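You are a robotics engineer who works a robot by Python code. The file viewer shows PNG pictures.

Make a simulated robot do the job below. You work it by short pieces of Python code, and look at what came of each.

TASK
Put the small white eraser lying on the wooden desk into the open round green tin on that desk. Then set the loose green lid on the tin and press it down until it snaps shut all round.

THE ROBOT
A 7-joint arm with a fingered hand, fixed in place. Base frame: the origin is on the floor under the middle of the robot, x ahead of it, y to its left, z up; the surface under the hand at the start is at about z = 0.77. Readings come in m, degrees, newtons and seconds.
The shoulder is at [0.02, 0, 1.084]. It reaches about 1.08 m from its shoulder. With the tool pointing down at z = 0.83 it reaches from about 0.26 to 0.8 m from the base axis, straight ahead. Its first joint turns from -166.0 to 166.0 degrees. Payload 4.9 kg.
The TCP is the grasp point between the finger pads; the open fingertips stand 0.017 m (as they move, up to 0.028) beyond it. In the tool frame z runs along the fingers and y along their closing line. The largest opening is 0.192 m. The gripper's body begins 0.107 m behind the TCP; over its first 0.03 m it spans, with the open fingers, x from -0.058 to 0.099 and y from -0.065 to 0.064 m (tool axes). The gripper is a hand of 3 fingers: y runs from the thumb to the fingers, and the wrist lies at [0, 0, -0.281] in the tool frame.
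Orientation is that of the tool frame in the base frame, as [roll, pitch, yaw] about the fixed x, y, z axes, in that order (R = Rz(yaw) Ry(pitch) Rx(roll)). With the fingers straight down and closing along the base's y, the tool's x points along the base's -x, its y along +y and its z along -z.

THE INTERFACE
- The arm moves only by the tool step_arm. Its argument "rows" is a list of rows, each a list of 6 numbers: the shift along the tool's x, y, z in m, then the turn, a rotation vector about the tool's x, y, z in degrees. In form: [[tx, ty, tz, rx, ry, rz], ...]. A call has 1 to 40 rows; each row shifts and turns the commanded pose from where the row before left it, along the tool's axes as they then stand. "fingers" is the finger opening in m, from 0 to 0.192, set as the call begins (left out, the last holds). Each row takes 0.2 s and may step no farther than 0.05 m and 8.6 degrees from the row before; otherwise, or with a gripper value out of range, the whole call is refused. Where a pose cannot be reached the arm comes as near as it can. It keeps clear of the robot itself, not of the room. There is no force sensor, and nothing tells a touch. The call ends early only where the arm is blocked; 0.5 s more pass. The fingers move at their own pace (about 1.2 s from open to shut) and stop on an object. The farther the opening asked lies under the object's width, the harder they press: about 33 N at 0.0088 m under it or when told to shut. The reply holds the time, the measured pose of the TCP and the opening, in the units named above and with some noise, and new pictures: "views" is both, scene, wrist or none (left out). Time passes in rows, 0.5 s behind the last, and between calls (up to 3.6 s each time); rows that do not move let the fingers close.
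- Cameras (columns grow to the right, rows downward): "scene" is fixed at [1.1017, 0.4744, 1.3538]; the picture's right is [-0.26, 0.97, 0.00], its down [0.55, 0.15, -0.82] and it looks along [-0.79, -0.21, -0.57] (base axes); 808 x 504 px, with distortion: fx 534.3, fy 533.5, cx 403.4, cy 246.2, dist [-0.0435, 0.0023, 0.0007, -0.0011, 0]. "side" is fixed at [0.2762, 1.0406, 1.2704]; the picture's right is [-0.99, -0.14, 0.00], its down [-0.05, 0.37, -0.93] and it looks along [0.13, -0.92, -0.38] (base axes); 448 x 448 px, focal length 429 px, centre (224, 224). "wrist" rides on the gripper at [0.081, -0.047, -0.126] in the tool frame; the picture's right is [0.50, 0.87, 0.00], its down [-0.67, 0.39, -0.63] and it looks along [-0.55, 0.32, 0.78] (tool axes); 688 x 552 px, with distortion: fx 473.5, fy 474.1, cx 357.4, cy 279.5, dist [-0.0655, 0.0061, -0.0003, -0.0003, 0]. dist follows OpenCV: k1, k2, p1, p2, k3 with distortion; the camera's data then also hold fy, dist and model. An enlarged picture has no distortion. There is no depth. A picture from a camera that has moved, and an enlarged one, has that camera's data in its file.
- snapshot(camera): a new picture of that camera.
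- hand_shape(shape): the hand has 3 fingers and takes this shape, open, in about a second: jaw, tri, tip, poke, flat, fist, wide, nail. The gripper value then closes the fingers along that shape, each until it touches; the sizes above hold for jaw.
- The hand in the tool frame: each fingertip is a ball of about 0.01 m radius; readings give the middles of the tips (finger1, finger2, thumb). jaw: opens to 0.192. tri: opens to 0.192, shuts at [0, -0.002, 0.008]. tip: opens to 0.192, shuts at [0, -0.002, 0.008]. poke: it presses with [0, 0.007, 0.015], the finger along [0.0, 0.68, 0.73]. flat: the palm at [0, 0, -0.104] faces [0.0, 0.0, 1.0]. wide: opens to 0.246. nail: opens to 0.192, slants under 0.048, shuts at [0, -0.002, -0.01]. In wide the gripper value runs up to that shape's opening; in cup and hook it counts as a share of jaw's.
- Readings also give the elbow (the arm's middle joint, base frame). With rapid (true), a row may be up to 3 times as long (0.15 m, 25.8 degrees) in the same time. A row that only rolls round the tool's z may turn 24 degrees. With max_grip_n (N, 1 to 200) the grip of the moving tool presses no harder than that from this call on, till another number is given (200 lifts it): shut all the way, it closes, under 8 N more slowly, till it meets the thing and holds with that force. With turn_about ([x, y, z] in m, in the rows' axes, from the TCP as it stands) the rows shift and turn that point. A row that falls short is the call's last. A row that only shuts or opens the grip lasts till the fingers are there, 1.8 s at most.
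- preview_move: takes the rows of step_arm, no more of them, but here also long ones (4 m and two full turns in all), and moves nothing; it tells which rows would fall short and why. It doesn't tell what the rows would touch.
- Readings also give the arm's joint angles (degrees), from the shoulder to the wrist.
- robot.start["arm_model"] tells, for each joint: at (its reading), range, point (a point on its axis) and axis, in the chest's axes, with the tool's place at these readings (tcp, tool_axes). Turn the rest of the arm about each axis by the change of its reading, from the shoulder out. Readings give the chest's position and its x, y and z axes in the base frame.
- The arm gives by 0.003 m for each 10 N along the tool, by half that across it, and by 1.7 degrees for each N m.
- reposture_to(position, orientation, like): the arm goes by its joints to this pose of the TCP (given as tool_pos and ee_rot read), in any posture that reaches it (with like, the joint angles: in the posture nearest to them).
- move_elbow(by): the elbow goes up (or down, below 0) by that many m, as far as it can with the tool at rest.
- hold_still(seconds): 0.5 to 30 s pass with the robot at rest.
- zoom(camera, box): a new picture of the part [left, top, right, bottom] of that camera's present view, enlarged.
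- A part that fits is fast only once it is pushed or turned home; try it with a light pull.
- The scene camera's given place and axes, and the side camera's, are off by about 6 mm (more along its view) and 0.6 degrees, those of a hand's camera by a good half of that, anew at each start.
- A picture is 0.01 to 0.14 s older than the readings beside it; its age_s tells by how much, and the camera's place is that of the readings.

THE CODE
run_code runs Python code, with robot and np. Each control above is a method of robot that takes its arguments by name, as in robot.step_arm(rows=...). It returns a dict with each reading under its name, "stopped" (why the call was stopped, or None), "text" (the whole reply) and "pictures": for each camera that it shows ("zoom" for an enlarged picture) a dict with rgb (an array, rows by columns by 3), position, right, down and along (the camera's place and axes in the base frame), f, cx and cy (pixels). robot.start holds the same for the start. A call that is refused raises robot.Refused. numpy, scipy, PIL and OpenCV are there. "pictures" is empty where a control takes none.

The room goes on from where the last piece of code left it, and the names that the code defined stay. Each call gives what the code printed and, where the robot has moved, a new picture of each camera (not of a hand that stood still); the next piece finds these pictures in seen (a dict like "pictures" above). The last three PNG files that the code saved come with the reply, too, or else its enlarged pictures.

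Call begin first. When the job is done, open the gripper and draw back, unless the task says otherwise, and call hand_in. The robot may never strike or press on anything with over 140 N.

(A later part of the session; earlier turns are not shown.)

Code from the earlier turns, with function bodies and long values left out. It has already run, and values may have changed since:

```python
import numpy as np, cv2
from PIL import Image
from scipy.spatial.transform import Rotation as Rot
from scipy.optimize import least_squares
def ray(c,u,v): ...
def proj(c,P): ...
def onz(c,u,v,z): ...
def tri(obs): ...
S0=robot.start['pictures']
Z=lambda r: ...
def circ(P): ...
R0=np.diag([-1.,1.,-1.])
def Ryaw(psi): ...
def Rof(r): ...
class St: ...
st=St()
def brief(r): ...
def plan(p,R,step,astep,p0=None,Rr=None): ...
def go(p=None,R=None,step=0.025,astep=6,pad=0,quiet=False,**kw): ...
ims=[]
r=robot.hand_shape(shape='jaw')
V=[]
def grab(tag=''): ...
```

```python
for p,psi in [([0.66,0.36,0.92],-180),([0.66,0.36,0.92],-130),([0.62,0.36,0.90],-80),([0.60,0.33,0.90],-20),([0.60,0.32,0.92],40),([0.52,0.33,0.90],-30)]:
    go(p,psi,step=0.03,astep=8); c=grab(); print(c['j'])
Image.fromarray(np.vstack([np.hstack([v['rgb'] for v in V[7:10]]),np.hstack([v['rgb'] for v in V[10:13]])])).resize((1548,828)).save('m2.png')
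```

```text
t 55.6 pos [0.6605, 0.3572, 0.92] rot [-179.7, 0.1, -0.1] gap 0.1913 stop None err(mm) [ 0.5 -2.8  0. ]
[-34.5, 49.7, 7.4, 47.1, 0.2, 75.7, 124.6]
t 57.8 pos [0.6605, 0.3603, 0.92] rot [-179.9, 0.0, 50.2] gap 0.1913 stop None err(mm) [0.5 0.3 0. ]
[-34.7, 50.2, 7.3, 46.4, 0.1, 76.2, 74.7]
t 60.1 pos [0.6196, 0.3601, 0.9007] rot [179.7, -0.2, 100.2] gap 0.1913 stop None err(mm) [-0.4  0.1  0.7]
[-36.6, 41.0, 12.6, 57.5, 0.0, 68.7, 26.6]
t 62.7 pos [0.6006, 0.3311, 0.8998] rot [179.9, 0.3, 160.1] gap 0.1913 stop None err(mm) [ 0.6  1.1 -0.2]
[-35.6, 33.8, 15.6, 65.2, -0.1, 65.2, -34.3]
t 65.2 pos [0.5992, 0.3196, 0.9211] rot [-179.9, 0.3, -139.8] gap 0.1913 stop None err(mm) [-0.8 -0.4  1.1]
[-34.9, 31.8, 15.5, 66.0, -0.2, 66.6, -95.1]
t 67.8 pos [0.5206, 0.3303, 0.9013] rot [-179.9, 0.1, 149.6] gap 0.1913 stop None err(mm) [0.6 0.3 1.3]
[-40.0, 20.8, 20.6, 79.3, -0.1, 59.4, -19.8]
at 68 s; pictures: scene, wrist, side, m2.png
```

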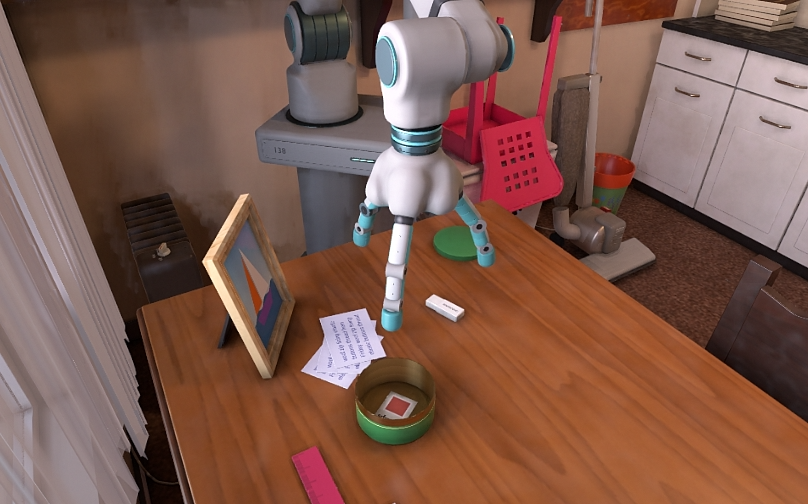

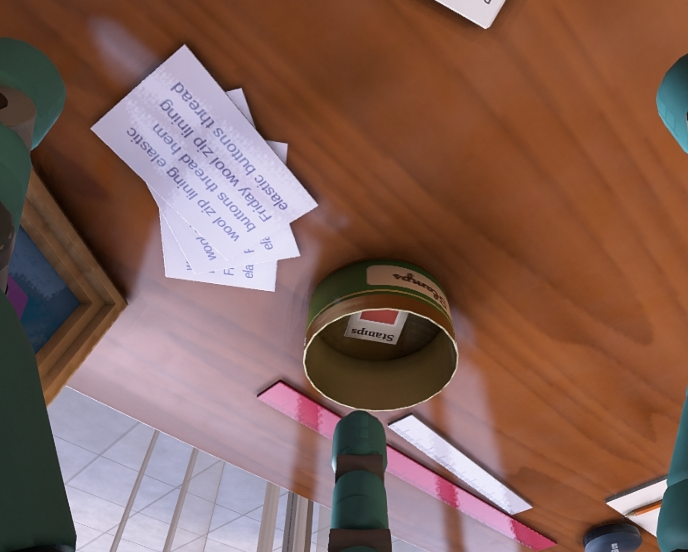

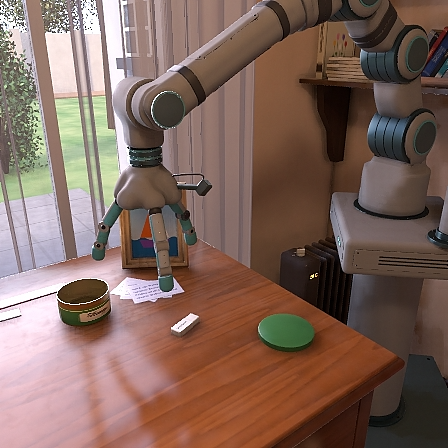

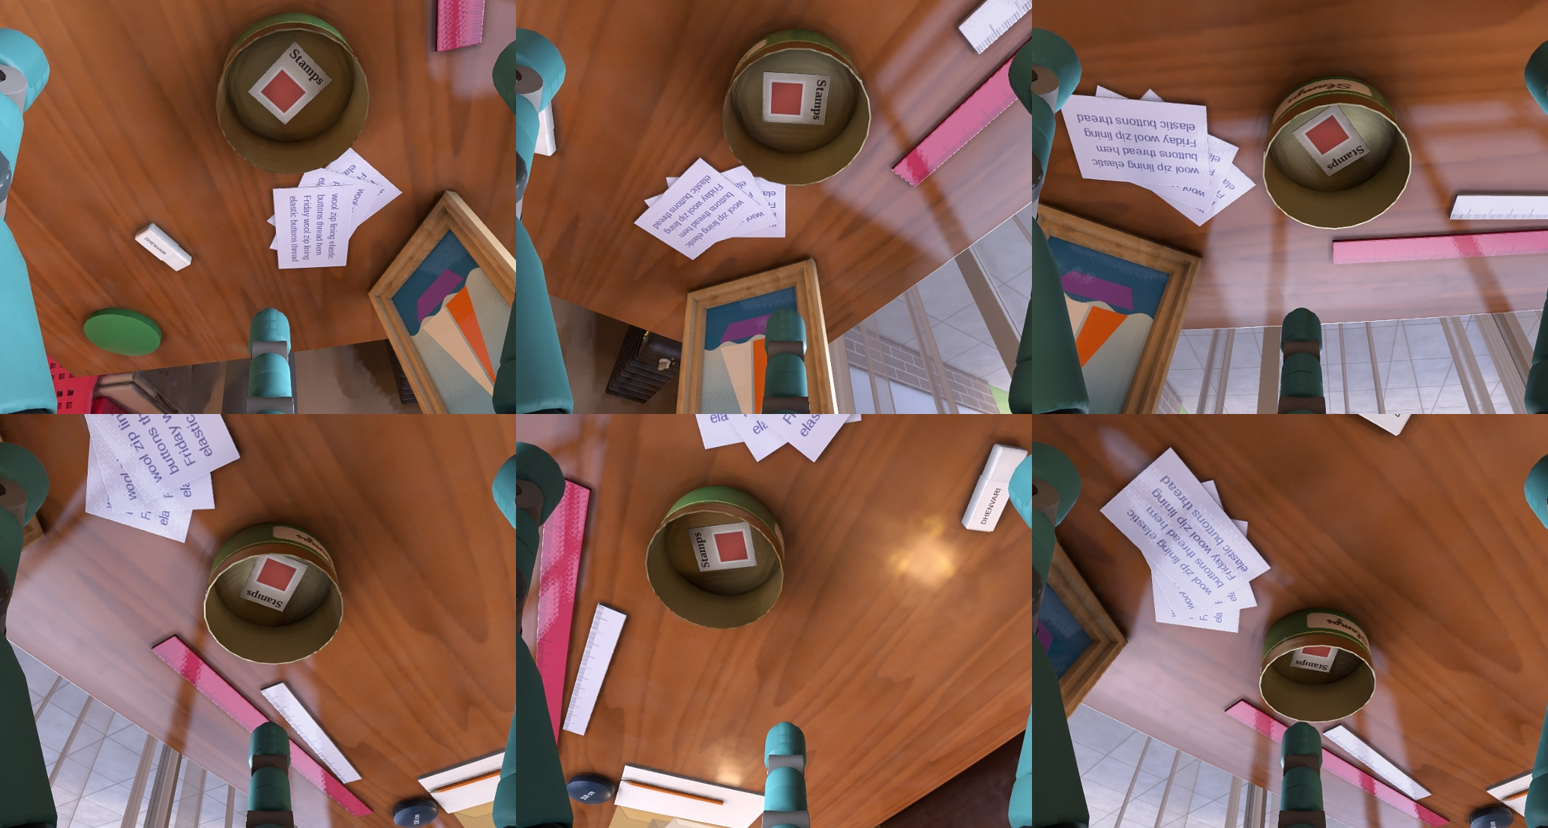

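```python
def ortho(c,cx,cy,z,half,res=0.0004):
    n=int(round(half/res)); g=np.arange(-n,n+1)*res
    X,Y=np.meshgrid(cx+g,cy-g)
    P=np.stack([X.ravel(),Y.ravel(),np.full(X.size,z)],1)
    uv=proj(c,P).reshape(X.shape+(2,)).astype(np.float32)
    H,W=c['rgb'].shape[:2]
    ok=(uv[...,0]>1)&(uv[...,0]<W-2)&(uv[...,1]>1)&(uv[...,1]<H-2)&(((P-c['position'])@c['along']).reshape(X.shape)>0.02)
    return cv2.remap(np.ascontiguousarray(c['rgb']),uv[...,0],uv[...,1],cv2.INTER_CUBIC),ok
gray=lambda im:cv2.cvtColor(im,cv2.COLOR_RGB2GRAY).astype(np.float32)
def track(P,ref,views,half=0.012,srch=0.012,res=0.0004,th=0.85):
    T,ok=ortho(views[ref],*P,half,res)
    if not ok.all(): return {}
    T=cv2.GaussianBlur(gray(T),(0,0),1.2); out={}
    for i,c in enumerate(views):
        I,ok=ortho(c,*P,half+srch,res)
        if ok.mean()<0.5: continue
        m=cv2.matchTemplate(cv2.GaussianBlur(gray(I),(0,0),1.2),T,cv2.TM_CCOEFF_NORMED)
        _,mx,_,(a,b)=cv2.minMaxLoc(m)
        if mx<th or a in(0,m.shape[1]-1) or b in (0,m.shape[0]-1): continue
        if not ok[b:b+T.shape[0],a:a+T.shape[1]].all(): continue
        da=(m[b,a-1]-m[b,a+1])/(2*(m[b,a-1]-2*m[b,a]+m[b,a+1])); db=(m[b-1,a]-m[b+1,a])/(2*(m[b-1,a]-2*m[b,a]+m[b+1,a]))
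        n=(m.shape[0]-1)/2
        Q=np.array([P[0]+(a+da-n)*res,P[1]-(b+db-n)*res,P[2]])
        out[i]=proj(c,Q)[0]
    return out
tracks=[]
def addreg(ref,cx,cy,z,half,nmax,ph=0.012):
    I,ok=ortho(V[ref],cx,cy,z,half)
    pts=cv2.goodFeaturesToTrack(gray(I),nmax,0.02,22,mask=cv2.erode(ok.astype(np.uint8),np.ones((9,9))))
    n=(I.shape[0]-1)/2
    for a,b in pts[:,0]:
        P=np.array([cx+(a-n)*0.0004,cy-(b-n)*0.0004,z]); t=track(P,ref,V,half=ph)
        if len(t)>=4: tracks.append((P,t))
addreg(12,0.575,0.255,0.772,0.075,50)
addreg(8,0.665,0.344,0.773,0.02,8,0.01)
addreg(2,0.455,0.374,0.783,0.012,4,0.008)
print(len(tracks),[len(t) for P,t in tracks])
# nominal mount
def camR(c): return np.stack([c['right'],c['down'],c['along']],1)
def orth(M):
    U,_,Vt=np.linalg.svd(M);return U@Vt
Rm=orth(np.mean([c['tR'].T@camR(c) for c in V],0)); tm=np.mean([c['tR'].T@(c['position']-c['tp']) for c in V],0)
print(tm,Rm); print(np.std([c['tR'].T@(c['position']-c['tp']) for c in V],0))
def corr(c,x,dp=None):
    Rc=orth(camR(c)); p=np.array(c['position'])+Rc@x[:3]; Rc=Rc@Rot.from_rotvec(x[3:6]).as_matrix()
    if dp is not None:
        p=p+dp[:3]; Rc=Rot.from_rotvec(dp[3:]).as_matrix()@Rc
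    d=dict(c); d.update(position=p,right=Rc[:,0],down=Rc[:,1],along=Rc[:,2]); return d
def BA(sp=0.0004,sr=0.001):
    nv=len(V)
    idx=[[k for k,(P,t) in enumerate(tracks) if i in t] for i in range(nv)]
    obs=[np.array([tracks[k][1][i] for k in idx[i]]).reshape(-1,2) for i in range(nv)]
    def f(x):
        D=x[6:6+6*nv].reshape(nv,6); Ps=x[6+6*nv:].reshape(-1,3); out=[]
        for i in range(nv):
            if idx[i]: out.append(((proj(corr(V[i],x[:6],D[i]),Ps[idx[i]])-obs[i])/0.3).ravel())
        out+= [(D[:,:3]/sp).ravel(),(D[:,3:]/sr).ravel(),x[:3]/0.004,x[3:6]/0.008]
        return np.concatenate(out)
    x0=np.concatenate([np.zeros(6+6*nv),np.array([P for P,t in tracks]).ravel()])
    r=least_squares(f,x0,loss='soft_l1',x_scale=1e-3,max_nfev=60)
    return r
r=BA(); xm=r.x[:6]; print('mount',xm[:3]*1000,np.degrees(xm[3:]))
C=np.linalg.inv(r.jac.T@r.jac); print('sd',np.sqrt(np.diag(C))[:3]*1000,np.degrees(np.sqrt(np.diag(C))[3:6]))
D=r.x[6:6+6*len(V)].reshape(-1,6); print(np.round(np.c_[D[:,:3]*1000,np.degrees(D[:,3:])],2))
print('rms px',np.sqrt(np.mean(r.fun[:-6*len(V)-6]**2))*0.3, np.median(np.abs(r.fun))*0.3)
Ps=r.x[6+6*len(V):].reshape(-1,3); print(Ps[::4]); print(Ps[-10:])
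```

```text
56 [10, 8, 4, 7, 6, 9, 10, 4, 8, 7, 8, 11, 9, 10, 7, 12, 4, 11, 7, 8, 10, 9, 10, 10, 11, 11, 11, 10, 7, 7, 11, 11, 10, 7, 10, 11, 12, 12, 11, 9, 10, 5, 11, 11, 11, 11, 8, 4, 7, 5, 9, 6, 8, 8, 8, 8]
[ 0.0808 -0.0471 -0.1262] [[ 0.5004 -0.6715 -0.5465]
 [ 0.8658  0.388   0.316 ]
 [-0.0001 -0.6312  0.7756]]
[0.0012 0.0009 0.0007]
mount [-1.046   2.0014  1.4177] [ 0.0264  0.0854 -0.3827]
sd [0.3686 2.8522 3.4924] [0.0468 0.0721 0.0923]
[[-0.19  0.14  0.19  0.03 -0.01  0.03]
 [ 0.2  -0.16 -0.21 -0.    0.07 -0.12]
 [ 0.54  0.01 -0.    0.   -0.04 -0.01]
 [ 0.16 -0.29 -0.02 -0.04 -0.04  0.03]
 [-0.16  0.11  0.54 -0.02  0.    0.02]
 [ 0.3   0.16 -0.12  0.02 -0.05  0.02]
 [-1.31  0.43 -0.53  0.06  0.03 -0.07]
 [-0.06 -0.45  0.4  -0.09  0.05 -0.03]
 [ 0.25  0.03 -0.45  0.03 -0.03  0.  ]
 [ 0.93  0.14 -0.19  0.04 -0.01  0.05]
 [-0.24 -0.1   0.77 -0.04  0.   -0.01]
 [-0.58  0.4   0.43  0.05  0.03  0.06]
 [-0.19 -0.79 -0.53 -0.01  0.03 -0.03]]
rms px 0.9336180144259996 0.047537065803965106
[[0.5055 0.2683 0.778 ]
 [0.5182 0.2324 0.779 ]
 [0.5634 0.2728 0.779 ]
 [0.6236 0.2574 0.7771]
 [0.545  0.2349 0.7791]
 [0.5832 0.2729 0.779 ]
 [0.6134 0.2307 0.778 ]
 [0.5057 0.2106 0.7788]
 [0.5012 0.2553 0.7779]
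 [0.612  0.2909 0.7783]
 [0.5258 0.2047 0.7791]
 [0.682  0.3448 0.781 ]
 [0.6657 0.3312 0.7811]
 [0.4552 0.3757 0.7878]]
[[0.6714 0.3547 0.781 ]
 [0.6494 0.3601 0.7812]
 [0.6657 0.3312 0.7811]
 [0.6831 0.3557 0.781 ]
 [0.6774 0.327  0.781 ]
 [0.6451 0.3423 0.7811]
 [0.4552 0.3757 0.7878]
 [0.4528 0.3659 0.7878]
 [0.461  0.3833 0.7878]
 [0.446  0.3778 0.7882]]
at 68 s; pictures: none, as the robot has not moved
```

```python
from scipy.sparse import lil_matrix
def camfrom(c,p,R,x=None,dp=None):
    x=np.zeros(6) if x is None else x
    if dp is not None: p=p+dp[:3]; R=Rot.from_rotvec(dp[3:]).as_matrix()@R
    Rc=R@Rm@Rot.from_rotvec(x[3:6]).as_matrix()
    d=dict(c); d.update(position=p+R@(tm+x[:3]),right=Rc[:,0],down=Rc[:,1],along=Rc[:,2]); return d
def toolof(c,src):
    if src=='read': return c['tp'],c['tR']
    if src=='cmd': return c['cp'],c['cR']
    R=orth(camR(c))@Rm.T; return np.array(c['position'])-R@tm,R
def BA2(src,sp=0.0007,sr=0.002,x0=None):
    nv=len(V); T=[toolof(c,src) for c in V]
    idx=[[k for k,(P,t) in enumerate(tracks) if i in t] for i in range(nv)]
    obs=[np.array([tracks[k][1][i] for k in idx[i]]).reshape(-1,2) for i in range(nv)]
    def f(x):
        D=x[6:6+6*nv].reshape(nv,6); Ps=x[6+6*nv:].reshape(-1,3); out=[]
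        for i in range(nv):
            if idx[i]: out.append(((proj(camfrom(V[i],*T[i],x[:6],D[i]),Ps[idx[i]])-obs[i])/0.2).ravel())
        out+= [(D[:,:3]/sp).ravel(),(D[:,3:]/sr).ravel(),x[:3]/0.003,x[3:6]/0.006]
        return np.concatenate(out)
    x=np.concatenate([np.zeros(6+6*nv),np.array([P for P,t in tracks]).ravel()])
    no=sum(len(i) for i in idx)*2
    for it in range(25):
        r0=f(x); w=np.ones(len(r0))
        if it>2:
            e=np.linalg.norm(r0[:no].reshape(-1,2),axis=1); w[:no]=np.repeat(1/np.sqrt(1+(e/1.5)**2),2)
        if it<12 or it%3==0:
            J=np.stack([(f(x+1e-6*np.eye(1,len(x),k)[0])-r0)/1e-6 for k in range(len(x))],1)
        dx=np.linalg.lstsq(J*w[:,None],-r0*w,rcond=None)[0]; x=x+dx
        if it>5 and np.abs(dx).max()<1e-5: break
    Jw=J*w[:,None]; sd=np.sqrt(np.diag(np.linalg.inv(Jw.T@Jw)))
    D=x[6:6+6*nv].reshape(nv,6); Ps=x[6+6*nv:].reshape(-1,3)
    print(src,'it',it,'mount',np.round(x[:3]*1000,2),np.round(np.degrees(x[3:6]),3),'sd',np.round(sd[:3]*1000,2),np.round(np.degrees(sd[3:6]),3))
    print('  pose dev rms',np.round(D[:,:3].std(0)*1000,2),np.round(np.degrees(D[:,3:]).std(0),3),'med px',np.median(e)*0.2,'outl',(e>5).sum(),'paper z',np.median(Ps[:40,2]))
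    return x,D,Ps
res={s:BA2(s) for s in ('cam','read','cmd')}
```

```text
cam it 9 mount [-2.7   0.52  0.07] [ 0.007  0.026 -0.295] sd [0.39 0.39 3.  ] [0.05  0.081 0.099]
  pose dev rms [0.6  0.42 0.47] [0.054 0.045 0.051] med px 0.06601073918545822 outl 14 paper z 0.7790105297004397
read it 8 mount [-1.97  0.2  -0.09] [ 0.004  0.098 -0.358] sd [0.39 0.39 3.  ] [0.05  0.081 0.099]
  pose dev rms [0.48 0.5  0.47] [0.053 0.049 0.063] med px 0.06689797121399625 outl 14 paper z 0.7779299175372972
cmd it 8 mount [-1.88  1.38  0.11] [ 0.038 -0.105 -0.296] sd [0.39 0.39 3.  ] [0.05  0.081 0.099]
  pose dev rms [0.35 0.4  0.37] [0.086 0.059 0.058] med px 0.06825877392972497 outl 14 paper z 0.7783260808974646
at 68 s; pictures: none, as the robot has not moved
```

```python
def tiltR(psi,ax,deg):
    return Ryaw(psi)@Rot.from_rotvec(np.array(ax)/np.linalg.norm(ax)*deg,degrees=True).as_matrix()
# camera 'right' axis in tool = (0.5,0.866,0): turning about it swings the view toward/away from vertical
poses=[([0.56,0.30,0.93],tiltR(-30,[0.5,0.866,0],30)),
       ([0.57,0.31,0.93],tiltR(-100,[0.5,0.866,0],30)),
       ([0.56,0.31,0.93],tiltR(-170,[0.5,0.866,0],25)),
       ([0.56,0.35,0.92],tiltR(-120,[0.5,0.866,0],-12)),
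       ([0.55,0.30,0.93],tiltR(-40,[0.866,-0.5,0],20)),
       ([0.55,0.33,0.93],tiltR(-40,[0.866,-0.5,0],-20))]
for p,R in poses:
    p=np.array(p); c=camfrom(V[0],p,R)
    tips=np.array([[0.101,0.064,0.017],[-0.101,0.064,0.017],[0,-0.116,0.017]])@R.T+p
    print('cam',c['position'],'looks at',onz(c,357,280,0.775),'tips min y,z',tips[:,1].min().round(3),tips[:,2].min().round(3),'wrist',p-0.281*R[:,2])
go([0.54,0.32,0.94],-30)
for p,R in poses:
    rows=plan(np.array(p),R,0.03,8); pv=robot.preview_move(rows=rows); print(pv['text'][:150])
```

```text
cam [0.5421 0.2995 1.0861] looks at [0.5925 0.2994 0.775 ] tips min y,z 0.2 0.856 wrist [0.7005 0.3    1.1734]
cam [0.5635 0.3266 1.0861] looks at [0.5806 0.2792 0.775 ] tips min y,z 0.222 0.856 wrist [0.6181 0.178  1.1734]
cam [0.5838 0.3305 1.0839] looks at [0.5238 0.2804 0.775 ] tips min y,z 0.241 0.864 wrist [0.469  0.2337 1.1847]
cam [0.5595 0.4677 1.024 ] looks at [0.5594 0.1579 0.775 ] tips min y,z 0.23 0.891 wrist [0.56   0.4084 1.1949]
cam [0.4653 0.3583 1.0488] looks at [0.6821 0.2187 0.775 ] tips min y,z 0.211 0.878 wrist [0.5667 0.3946 1.1941]
cam [0.4503 0.3033 1.0485] looks at [0.7013 0.3599 0.775 ] tips min y,z 0.253 0.88 wrist [0.5333 0.2354 1.1941]
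t 69.2 pos [0.5393, 0.3208, 0.9393] rot [180.0, 0.0, 149.7] gap 0.1913 stop None err(mm) [-0.7  0.8 -0.7]
every row is in reach
fingertips at the last pose, as now bent (base frame): [[0.511, 0.392, 0.949], [0.648, 0.3, 0.87], [0.51, 0.209, 0.95]]
every row is in reach
fingertips at the last pose, as now bent (base frame): [[0.639, 0.388, 0.949], [0.6, 0.228, 0.87], [0.467, 0.326, 0.95]]
every row is in reach
fingertips at the last pose, as now bent (base frame): [[0.657, 0.273, 0.945], [0.489, 0.251, 0.878], [0.54, 0.414, 0.945]]
every row is in reach
fingertips at the last pose, as now bent (base frame): [[0.652, 0.4, 0.901], [0.56, 0.245, 0.934], [0.468, 0.401, 0.901]]
every row is in reach
fingertips at the last pose, as now bent (base frame): [[0.513, 0.391, 0.891], [0.654, 0.279, 0.923], [0.482, 0.222, 0.954]]
every row is in reach
fingertips at the last pose, as now bent (base frame): [[0.514, 0.427, 0.954], [0.655, 0.315, 0.923], [0.483, 0.257, 0.891]]
at 69 s; pictures: scene, wrist, side
```

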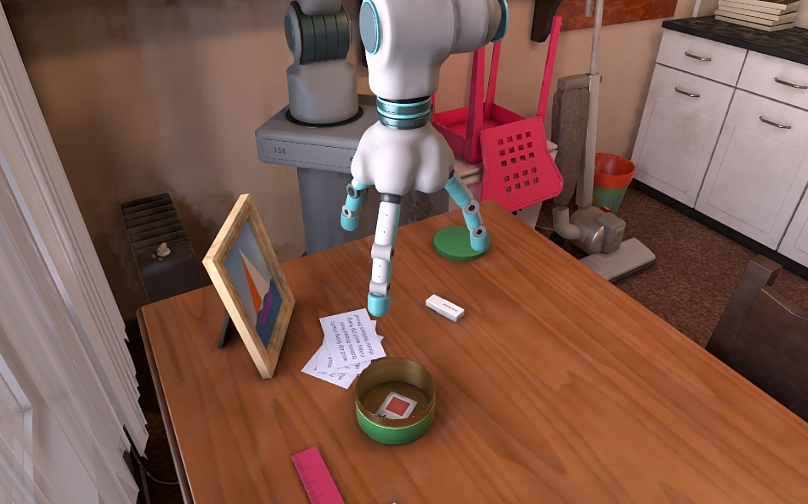

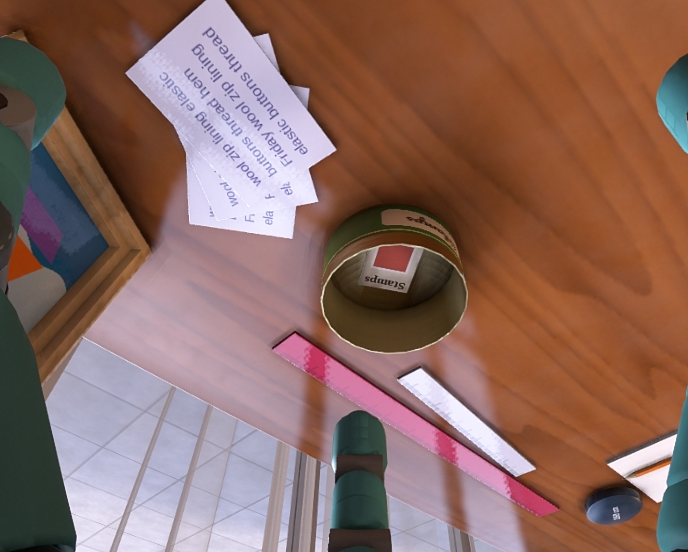

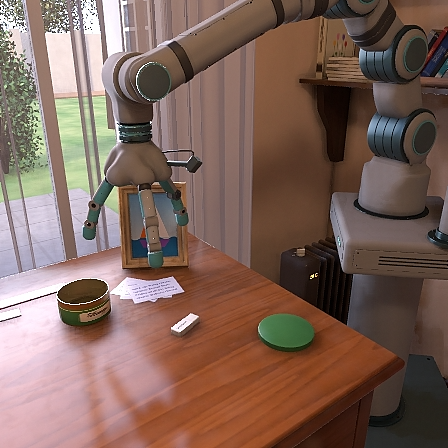

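```python
for p,R in poses:
    p=np.array(p)+[0,0.015,0.0]
    go(p,R,step=0.03,astep=7); c=grab('tilt')
go([0.50,0.37,0.93],0,astep=7); grab()
tracks=[]
addreg(12,0.575,0.255,0.7775,0.075,40)
addreg(8,0.665,0.344,0.779,0.02,6,0.01)
addreg(2,0.455,0.374,0.787,0.012,3,0.008)
print(len(tracks),np.mean([len(t) for P,t in tracks]))
res={s:BA2(s) for s in ('cam','read','cmd')}
```

```text
t 70.6 pos [0.5608, 0.3163, 0.9298] rot [-163.8, -25.7, 146.3] gap 0.1913 stop None err(mm) [ 0.8  1.3 -0.2]
t 73.5 pos [0.5715, 0.3261, 0.9303] rot [-163.6, -25.7, 76.1] gap 0.1913 stop None err(mm) [1.5 1.1 0.3]
t 76.5 pos [0.5593, 0.3256, 0.93] rot [-166.9, -21.4, 7.4] gap 0.1913 stop None err(mm) [-0.7  0.6  0. ]
t 79.3 pos [0.5597, 0.3656, 0.9197] rot [174.1, 10.5, 59.6] gap 0.1913 stop None err(mm) [-0.3  0.6 -0.3]
t 82.6 pos [0.551, 0.3146, 0.9286] rot [-162.6, 10.0, 141.5] gap 0.1913 stop None err(mm) [ 1.  -0.4 -1.4]
t 84.7 pos [0.549, 0.3451, 0.93] rot [162.5, -9.6, 141.3] gap 0.1913 stop None err(mm) [-1.   0.1  0. ]
t 86.9 pos [0.4995, 0.3714, 0.9285] rot [179.9, 0.1, -180.0] gap 0.1913 stop None err(mm) [-0.5  1.4 -1.5]
45 13.666666666666666
cam it 6 mount [-2.38  0.39  4.85] [ 0.011  0.033 -0.296] sd [0.32 0.29 0.79] [0.039 0.06  0.081]
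  pose dev rms [0.62 0.45 0.45] [0.052 0.036 0.051] med px 0.058143202173097375 outl 0 paper z 0.7736951124836837
read it 6 mount [-1.99  0.23  4.95] [ 0.002  0.078 -0.322] sd [0.32 0.29 0.79] [0.039 0.06  0.081]
  pose dev rms [0.54 0.43 0.4 ] [0.063 0.064 0.062] med px 0.05962165887994464 outl 0 paper z 0.7726131069819826
cmd it 6 mount [-1.94  1.22  4.84] [ 0.033 -0.082 -0.306] sd [0.32 0.29 0.79] [0.039 0.06  0.081]
  pose dev rms [0.37 0.49 0.37] [0.085 0.07  0.064] med px 0.061393605996855984 outl 0 paper z 0.7735051105279882
at 87 s; pictures: scene, wrist, side
```

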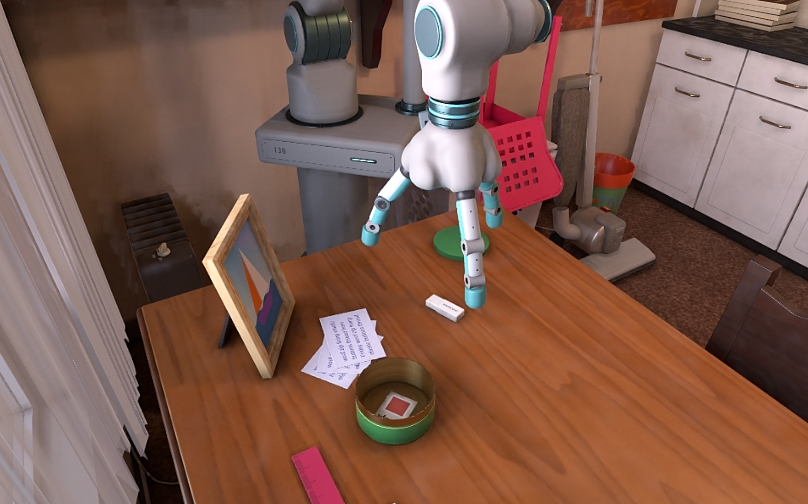

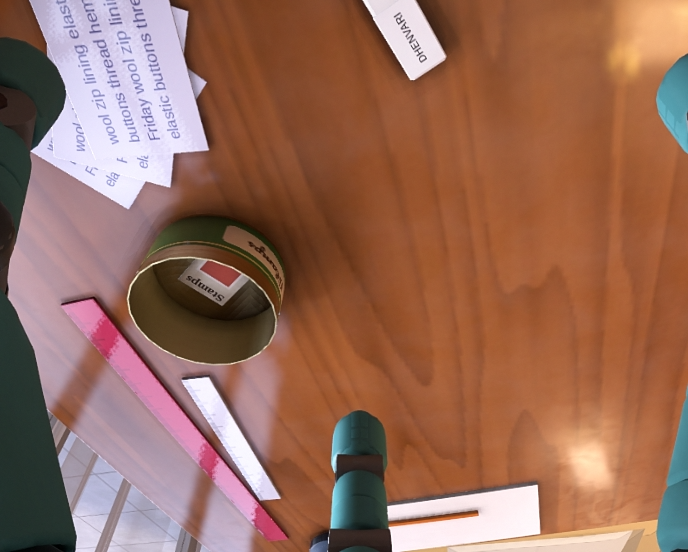

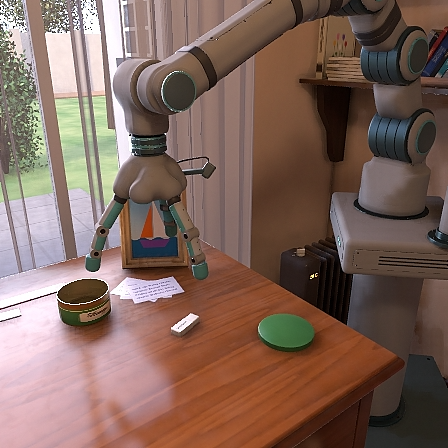

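```python
from scipy.ndimage import map_coordinates
xm=np.mean([res[s][0][:6] for s in res],0)
def toolavg(c):
    T=[toolof(c,s) for s in ('cam','read','cmd')]
    return np.mean([t[0] for t in T],0),orth(np.mean([t[1] for t in T],0))
_to=toolof
def toolof(c,src): return toolavg(c) if src=='avg' else _to(c,src)
x,D,Ps=BA2('avg'); xm=x[:6]
VC=[camfrom(c,*toolof(c,'avg'),xm,D[i]) for i,c in enumerate(V)]
print(Ps[-9:])
def ring(q,th): return np.stack([q[0]+q[3]*np.cos(th),q[1]+q[3]*np.sin(th),np.full(len(th),q[2])],1)
q=np.array([0.666,0.344,0.82,0.050]); th=np.radians(np.arange(0,360,5))
for it,w in enumerate((0.005,0.003,0.002)):
    O=[]
    for i,c in enumerate(VC):
        g=gray(c['rgb']); dr=np.linspace(-w,w,41)
        for t in th:
            P=np.stack([q[0]+(q[3]+dr)*np.cos(t),q[1]+(q[3]+dr)*np.sin(t),np.full(41,q[2])],1); uv=proj(c,P)
            if (uv<3).any() or (uv[:,0]>684).any() or (uv[:,1]>548).any(): continue
            v=map_coordinates(g,uv.T[::-1],order=3,prefilter=False); k=v.argmax()
            if 5<k<35 and v[k]-max(v[:3].mean(),v[-3:].mean())>30: O.append((i,uv[k]))
    rays=[ray(VC[i],*uv) for i,uv in O]; Oo=np.array([a for a,b in rays]); Dd=np.array([b for a,b in rays])
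    def f(q):
        P=Oo+Dd*((q[2]-Oo[:,2])/Dd[:,2])[:,None]; return np.linalg.norm(P[:,:2]-q[:2],axis=1)-q[3]
    r=least_squares(f,q,loss='soft_l1',f_scale=0.0003); q=r.x; print(len(O),q,np.median(np.abs(r.fun)))
TIN=q.copy()
def grid(c,cx,cy,z,half,res=0.0002):
    I,_=ortho(c,cx,cy,z,half,res); I=I.copy(); n=(I.shape[0]-1)//2
    for k in range(-10,11):
        a=int(n+k*0.01/res); cv2.line(I,(a,n-4),(a,n+4),(0,0,255),1); cv2.line(I,(n-4,a),(n+4,a),(0,0,255),1)
    return I
Image.fromarray(np.hstack([grid(VC[i],0.452,0.368,0.783,0.045) for i in (2,3,5)])).save('er.png')
```

```text
avg it 6 mount [-2.1   0.61  4.88] [ 0.015  0.009 -0.308] sd [0.32 0.29 0.79] [0.039 0.06  0.081]
  pose dev rms [0.22 0.29 0.24] [0.048 0.041 0.045] med px 0.05718757869417669 outl 0 paper z 0.7732778148329402
[[0.682  0.345  0.7751]
 [0.676  0.3342 0.7752]
 [0.6715 0.3547 0.7752]
 [0.6497 0.3599 0.7754]
 [0.6804 0.3246 0.7752]
 [0.6661 0.3313 0.7753]
 [0.4607 0.3836 0.7821]
 [0.4528 0.3663 0.7821]
 [0.4548 0.3763 0.7821]]
932 [0.6644 0.3441 0.8204 0.0494] 0.00013427058946266154
952 [0.6644 0.3441 0.8204 0.0494] 0.0001217591647233833
939 [0.6644 0.3441 0.8204 0.0494] 0.00010027108827038306
at 87 s; pictures: er.png
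```

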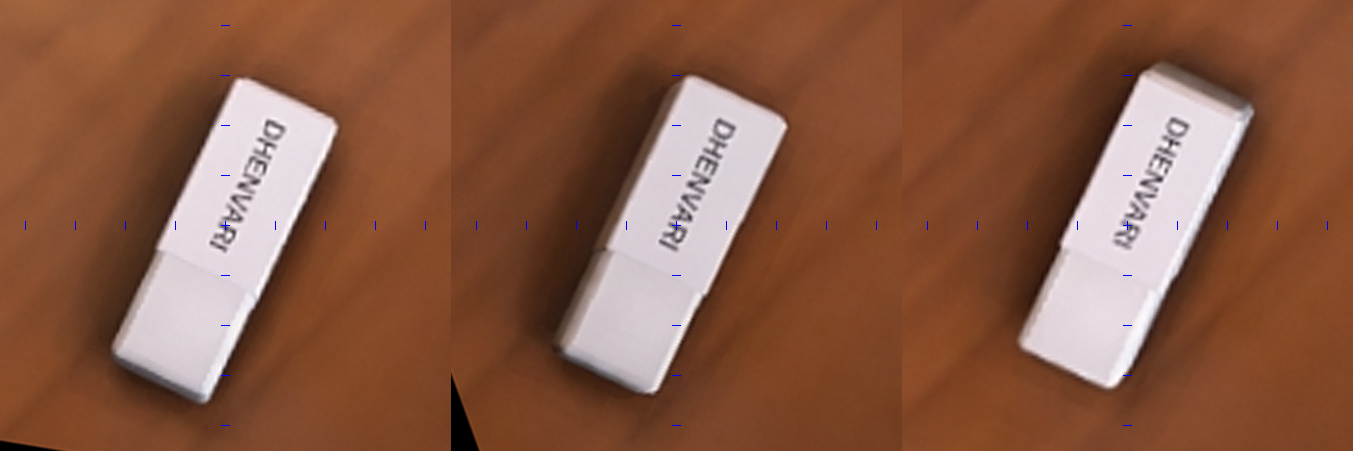

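```python
ER=np.array([0.452,0.3663]); PSI_E=65
Re=Ryaw(PSI_E)
pe=np.array([*(ER+0.007*Re[:2,1]),0.0])
go([pe[0],pe[1],0.88],PSI_E,fingers=0.062,astep=7)
go([pe[0],pe[1],0.81],step=0.015)
c=grab('er'); cc=camfrom(c,*toolavg(c),xm)
print(st.last['fingertips'])
zz=robot.zoom(camera='scene',box=[385,245,505,345]); zz=robot.zoom(camera='side',box=[140,270,230,360])
```

```text
t 89.9 pos [0.4472, 0.3697, 0.8811] rot [179.9, 0.1, -114.9] gap 0.0633 stop None err(mm) [1.5 0.4 1.1]
t 91.3 pos [0.4458, 0.3705, 0.8104] rot [179.9, 0.1, -115.0] gap 0.0616 stop None err(mm) [0.1 1.2 0.4]
[[0.0351, 0.0196, 0.0082], [-0.0348, 0.0203, 0.0083], [0.0005, -0.0411, 0.0082]]
at 92 s; pictures: scene, wrist, side, 115_zoom.png, 116_zoom.png
```

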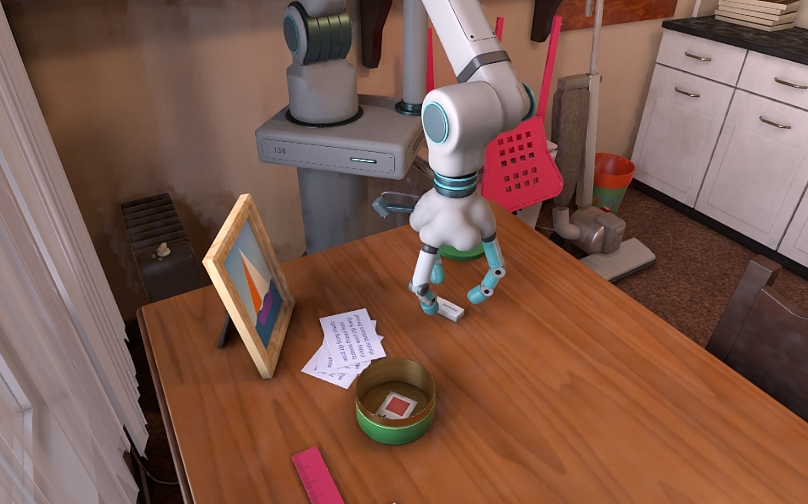

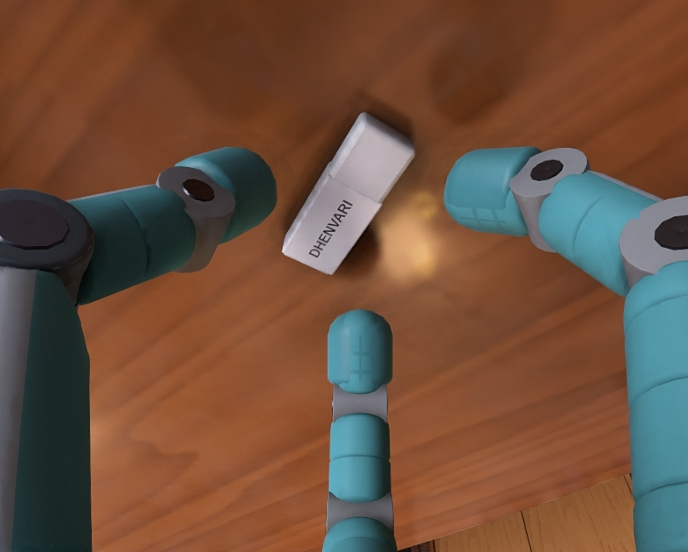

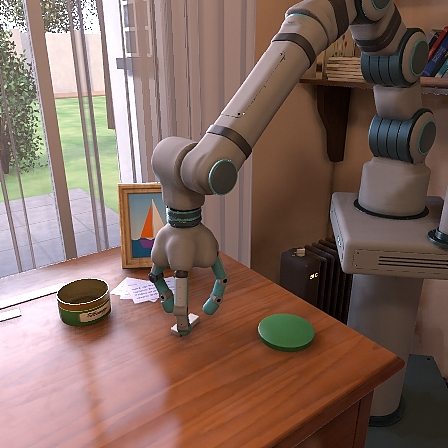

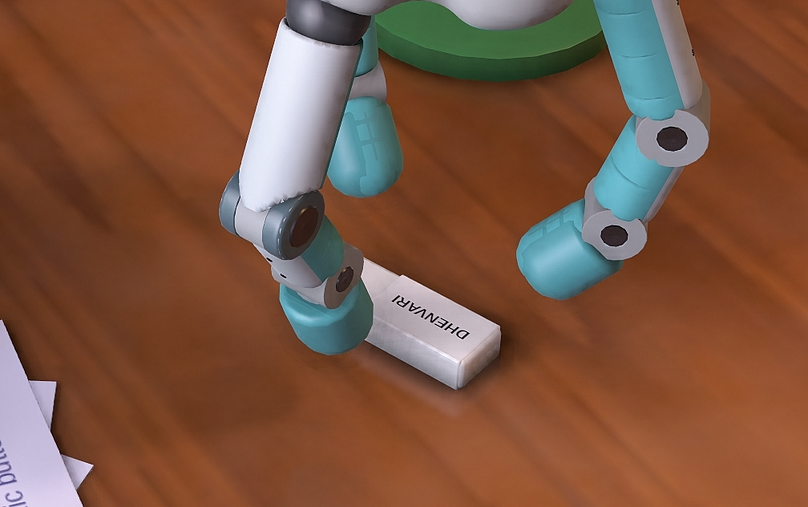

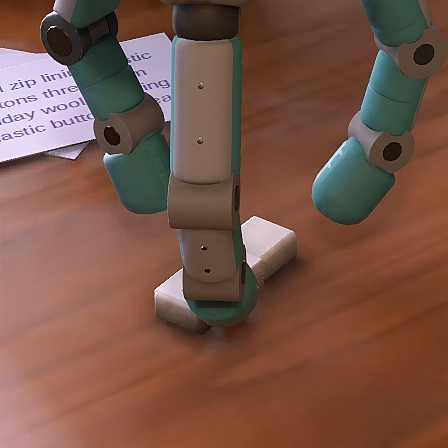

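```python
tp,tR=toolavg(c)
E=np.array([onz(cc,u,v,0.782) for u,v in [(366,115),(415,153),(331,275),(282,252)]]); print((E-tp)@tR, E.mean(0))
go([pe[0],pe[1],0.794],step=0.008)
for z in np.arange(0.793,0.7855,-0.001):
    r=go([pe[0],pe[1],z],quiet=True); print(round(z,4),r['tool_pos'],r['ee_rot'],r['finger_gap'],np.round(np.mean(np.array(r['fingertips'])[:,2]),4))
```

```text
[[ 0.0332 -0.0174  0.0281]
 [ 0.0304  0.0035  0.0281]
 [-0.03    0.004   0.0282]
 [-0.0296 -0.0179  0.0281]] [0.4516 0.3657 0.782 ]
t 92.7 pos [0.4443, 0.3688, 0.7935] rot [179.9, 0.1, -115.0] gap 0.0616 stop None err(mm) [-1.4 -0.5 -0.5]
0.793 [0.4444, 0.3688, 0.7937] [179.9, 0.1, -115.0] 0.0616 0.0082
0.792 [0.446, 0.3707, 0.7908] [179.9, 0.1, -115.0] 0.0616 0.0082
0.791 [0.4461, 0.3708, 0.7908] [179.9, 0.1, -115.0] 0.0616 0.0082
0.79 [0.4449, 0.3694, 0.7898] [179.9, 0.1, -115.0] 0.0616 0.0082
0.789 [0.445, 0.3695, 0.7899] [179.9, 0.1, -115.0] 0.0616 0.0082
0.788 [0.4454, 0.3708, 0.7887] [179.9, 0.1, -115.0] 0.0619 0.0082
0.787 [0.447, 0.3703, 0.7893] [179.8, 0.0, -115.0] 0.0625 0.0081
0.786 [0.4468, 0.3699, 0.7891] [180.0, 0.1, -115.0] 0.063 0.0074
at 96 s; pictures: scene, wrist, side
```

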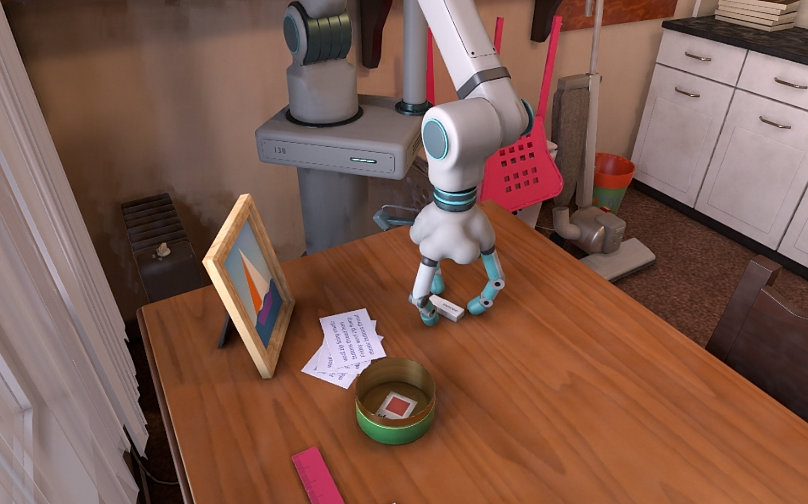

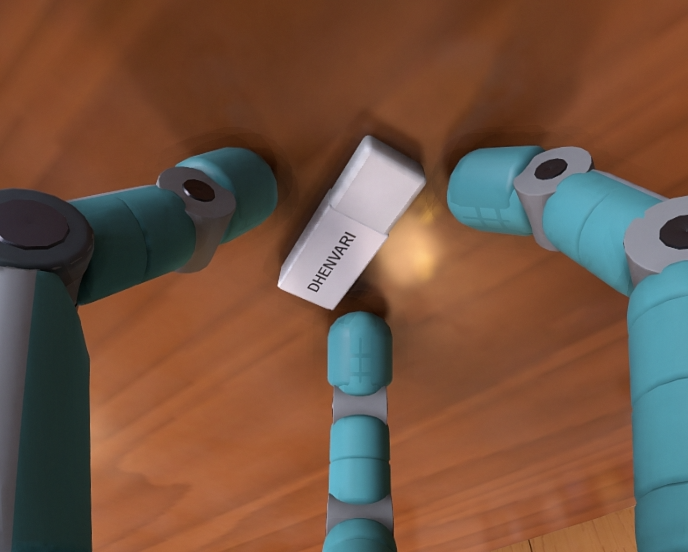

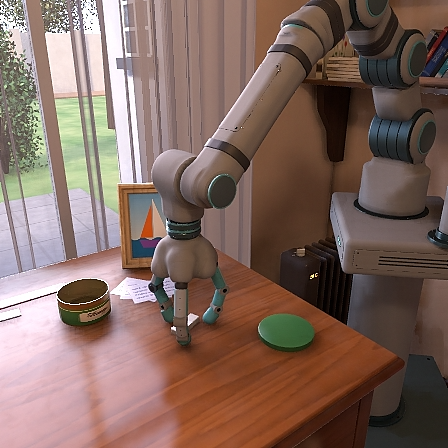

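```python
p=np.array([pe[0],pe[1],0.7905]); go(p,quiet=True)
p=p+0.0007*Re[:,0]; p[2]=0.7892; go(p)
r=go(fingers=0.0,max_grip_n=10,pad=8); print(r['fingertips'])
r=go(p+[0,0,0.02],step=0.005); print(r['fingertips'])
zz=robot.zoom(camera='scene',box=[385,245,505,345]); zz=robot.zoom(camera='side',box=[140,270,230,360])
```

```text
t 97.4 pos [0.4446, 0.3703, 0.7893] rot [180.0, 0.1, -114.9] gap 0.0628 stop None err(mm) [-0.8  1.7  0.1]
t 100.4 pos [0.4463, 0.3695, 0.7913] rot [180.0, 0.2, -115.0] gap 0.0287 stop None err(mm) [0.9 0.9 2.1]
[[0.0113, 0.0106, 0.0031], [-0.0094, 0.0115, 0.0026], [0.0001, -0.0241, 0.0066]]
t 101.8 pos [0.4445, 0.3675, 0.8101] rot [180.0, 0.1, -114.9] gap 0.0284 stop None err(mm) [-0.9 -1.1  0.9]
[[0.0106, 0.0111, 0.003], [-0.0094, 0.0115, 0.0026], [0.0001, -0.0241, 0.0066]]
at 102 s; pictures: scene, wrist, side, 132_zoom.png, 133_zoom.png
```

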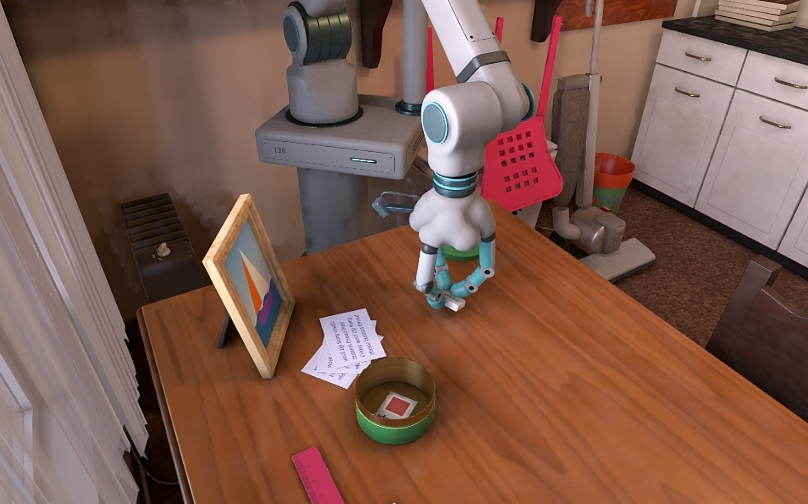

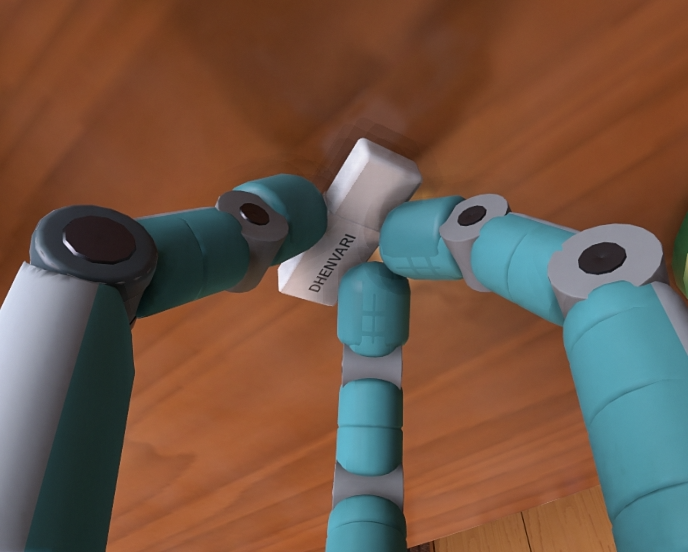

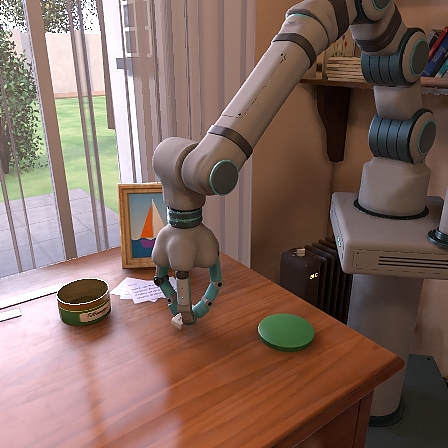

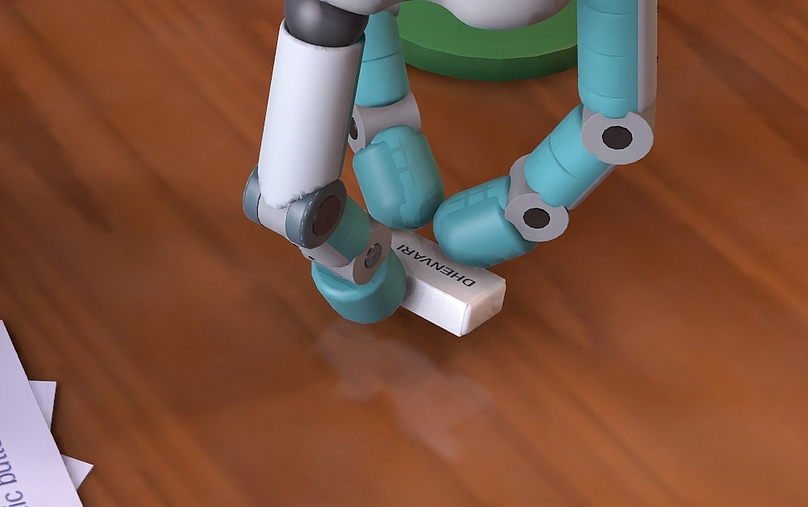

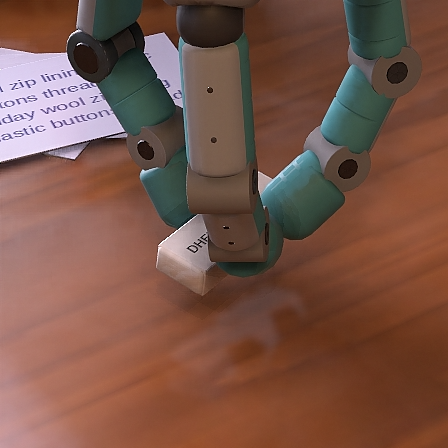

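```python
a=Z(robot.zoom(camera='wrist',box=[250,120,450,320]))
r=robot.hold_still(seconds=4); print(r['finger_gap'],r['fingertips'])
b=Z(robot.zoom(camera='wrist',box=[250,120,450,320]))
Image.fromarray(np.hstack([a['rgb'],b['rgb']])).save('cmp.png')
```

```text
0.0284 [[0.0106, 0.0111, 0.003], [-0.0094, 0.0115, 0.0026], [0.0001, -0.0241, 0.0066]]
at 106 s; pictures: scene, wrist, side, cmp.png
```

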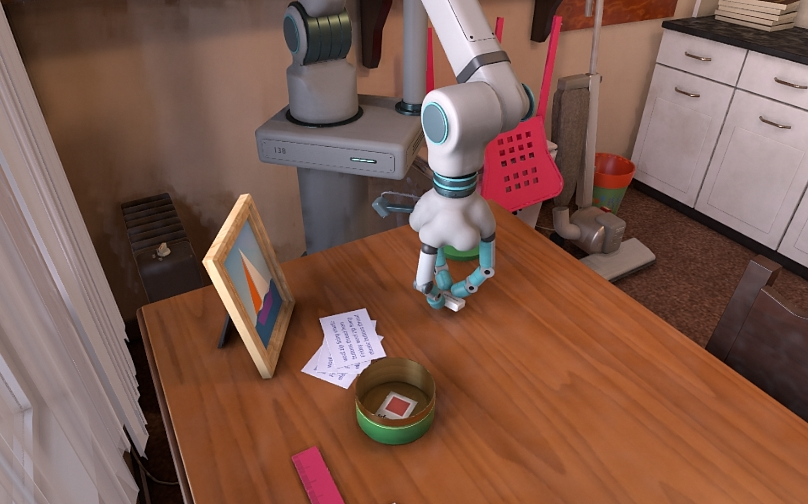

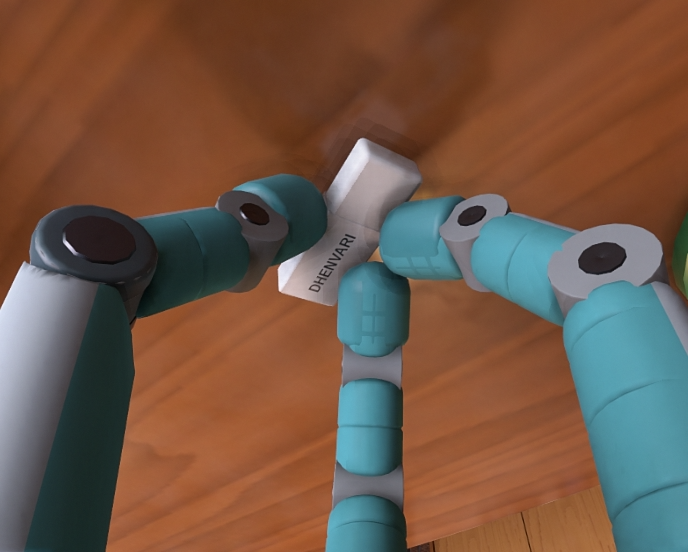

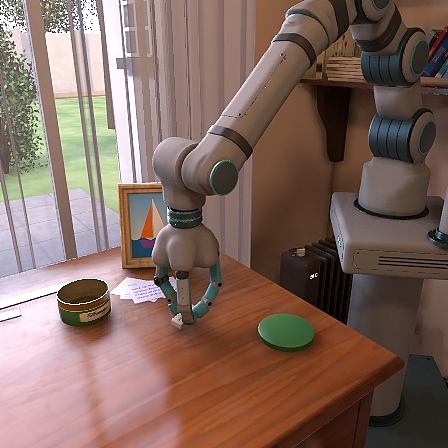

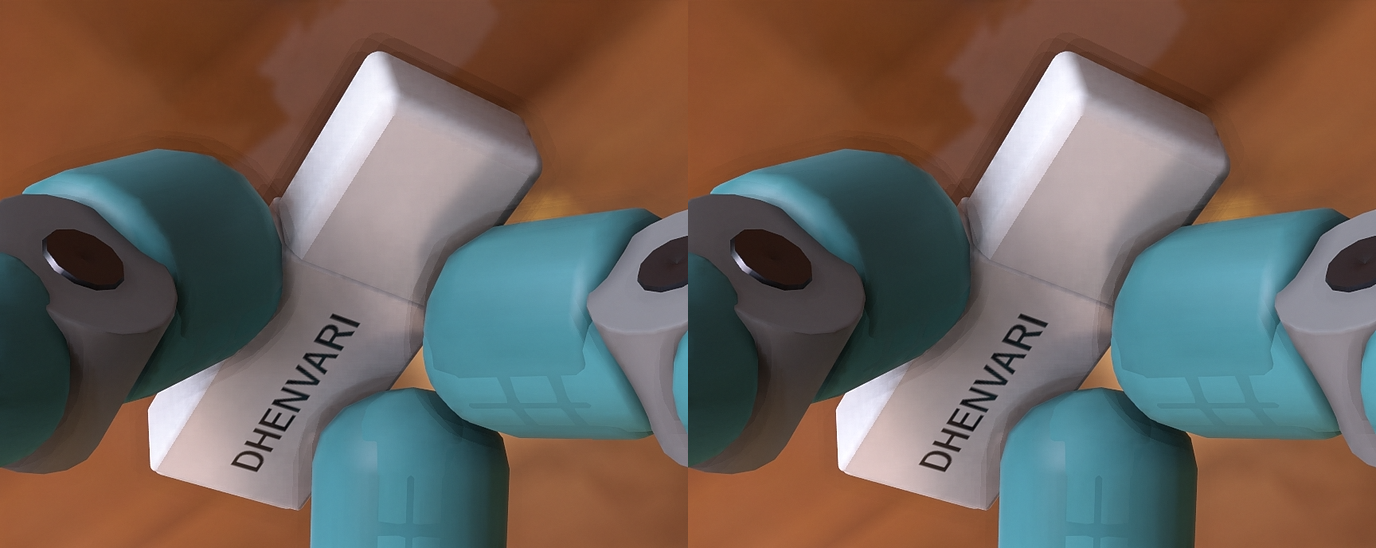

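```python
go([st.p[0],st.p[1],0.86],step=0.008)
pt=np.array([*(TIN[:2]+0.004*Re[:2,1]),0.86])
go(pt,step=0.01)
r=go([pt[0],pt[1],0.83],step=0.006); print(r['fingertips'])
zz=robot.zoom(camera='scene',box=[320,320,470,460]); zz=robot.zoom(camera='side',box=[35,240,135,340])
```

```text
t 107.6 pos [0.4449, 0.369, 0.8617] rot [180.0, 0.1, -114.9] gap 0.0284 stop None err(mm) [-0.5  0.4  1.7]
t 112.5 pos [0.66, 0.3453, 0.8605] rot [179.9, 0.1, -114.9] gap 0.0284 stop None err(mm) [-0.8 -0.5  0.5]
t 114.0 pos [0.6596, 0.3455, 0.8296] rot [180.0, 0.1, -114.9] gap 0.0284 stop None err(mm) [-1.2 -0.3 -0.4]
[[0.0106, 0.0111, 0.003], [-0.0093, 0.0111, 0.0045], [-0.0002, -0.0227, 0.0076]]
at 114 s; pictures: scene, wrist, side, 142_zoom.png, 143_zoom.png
```

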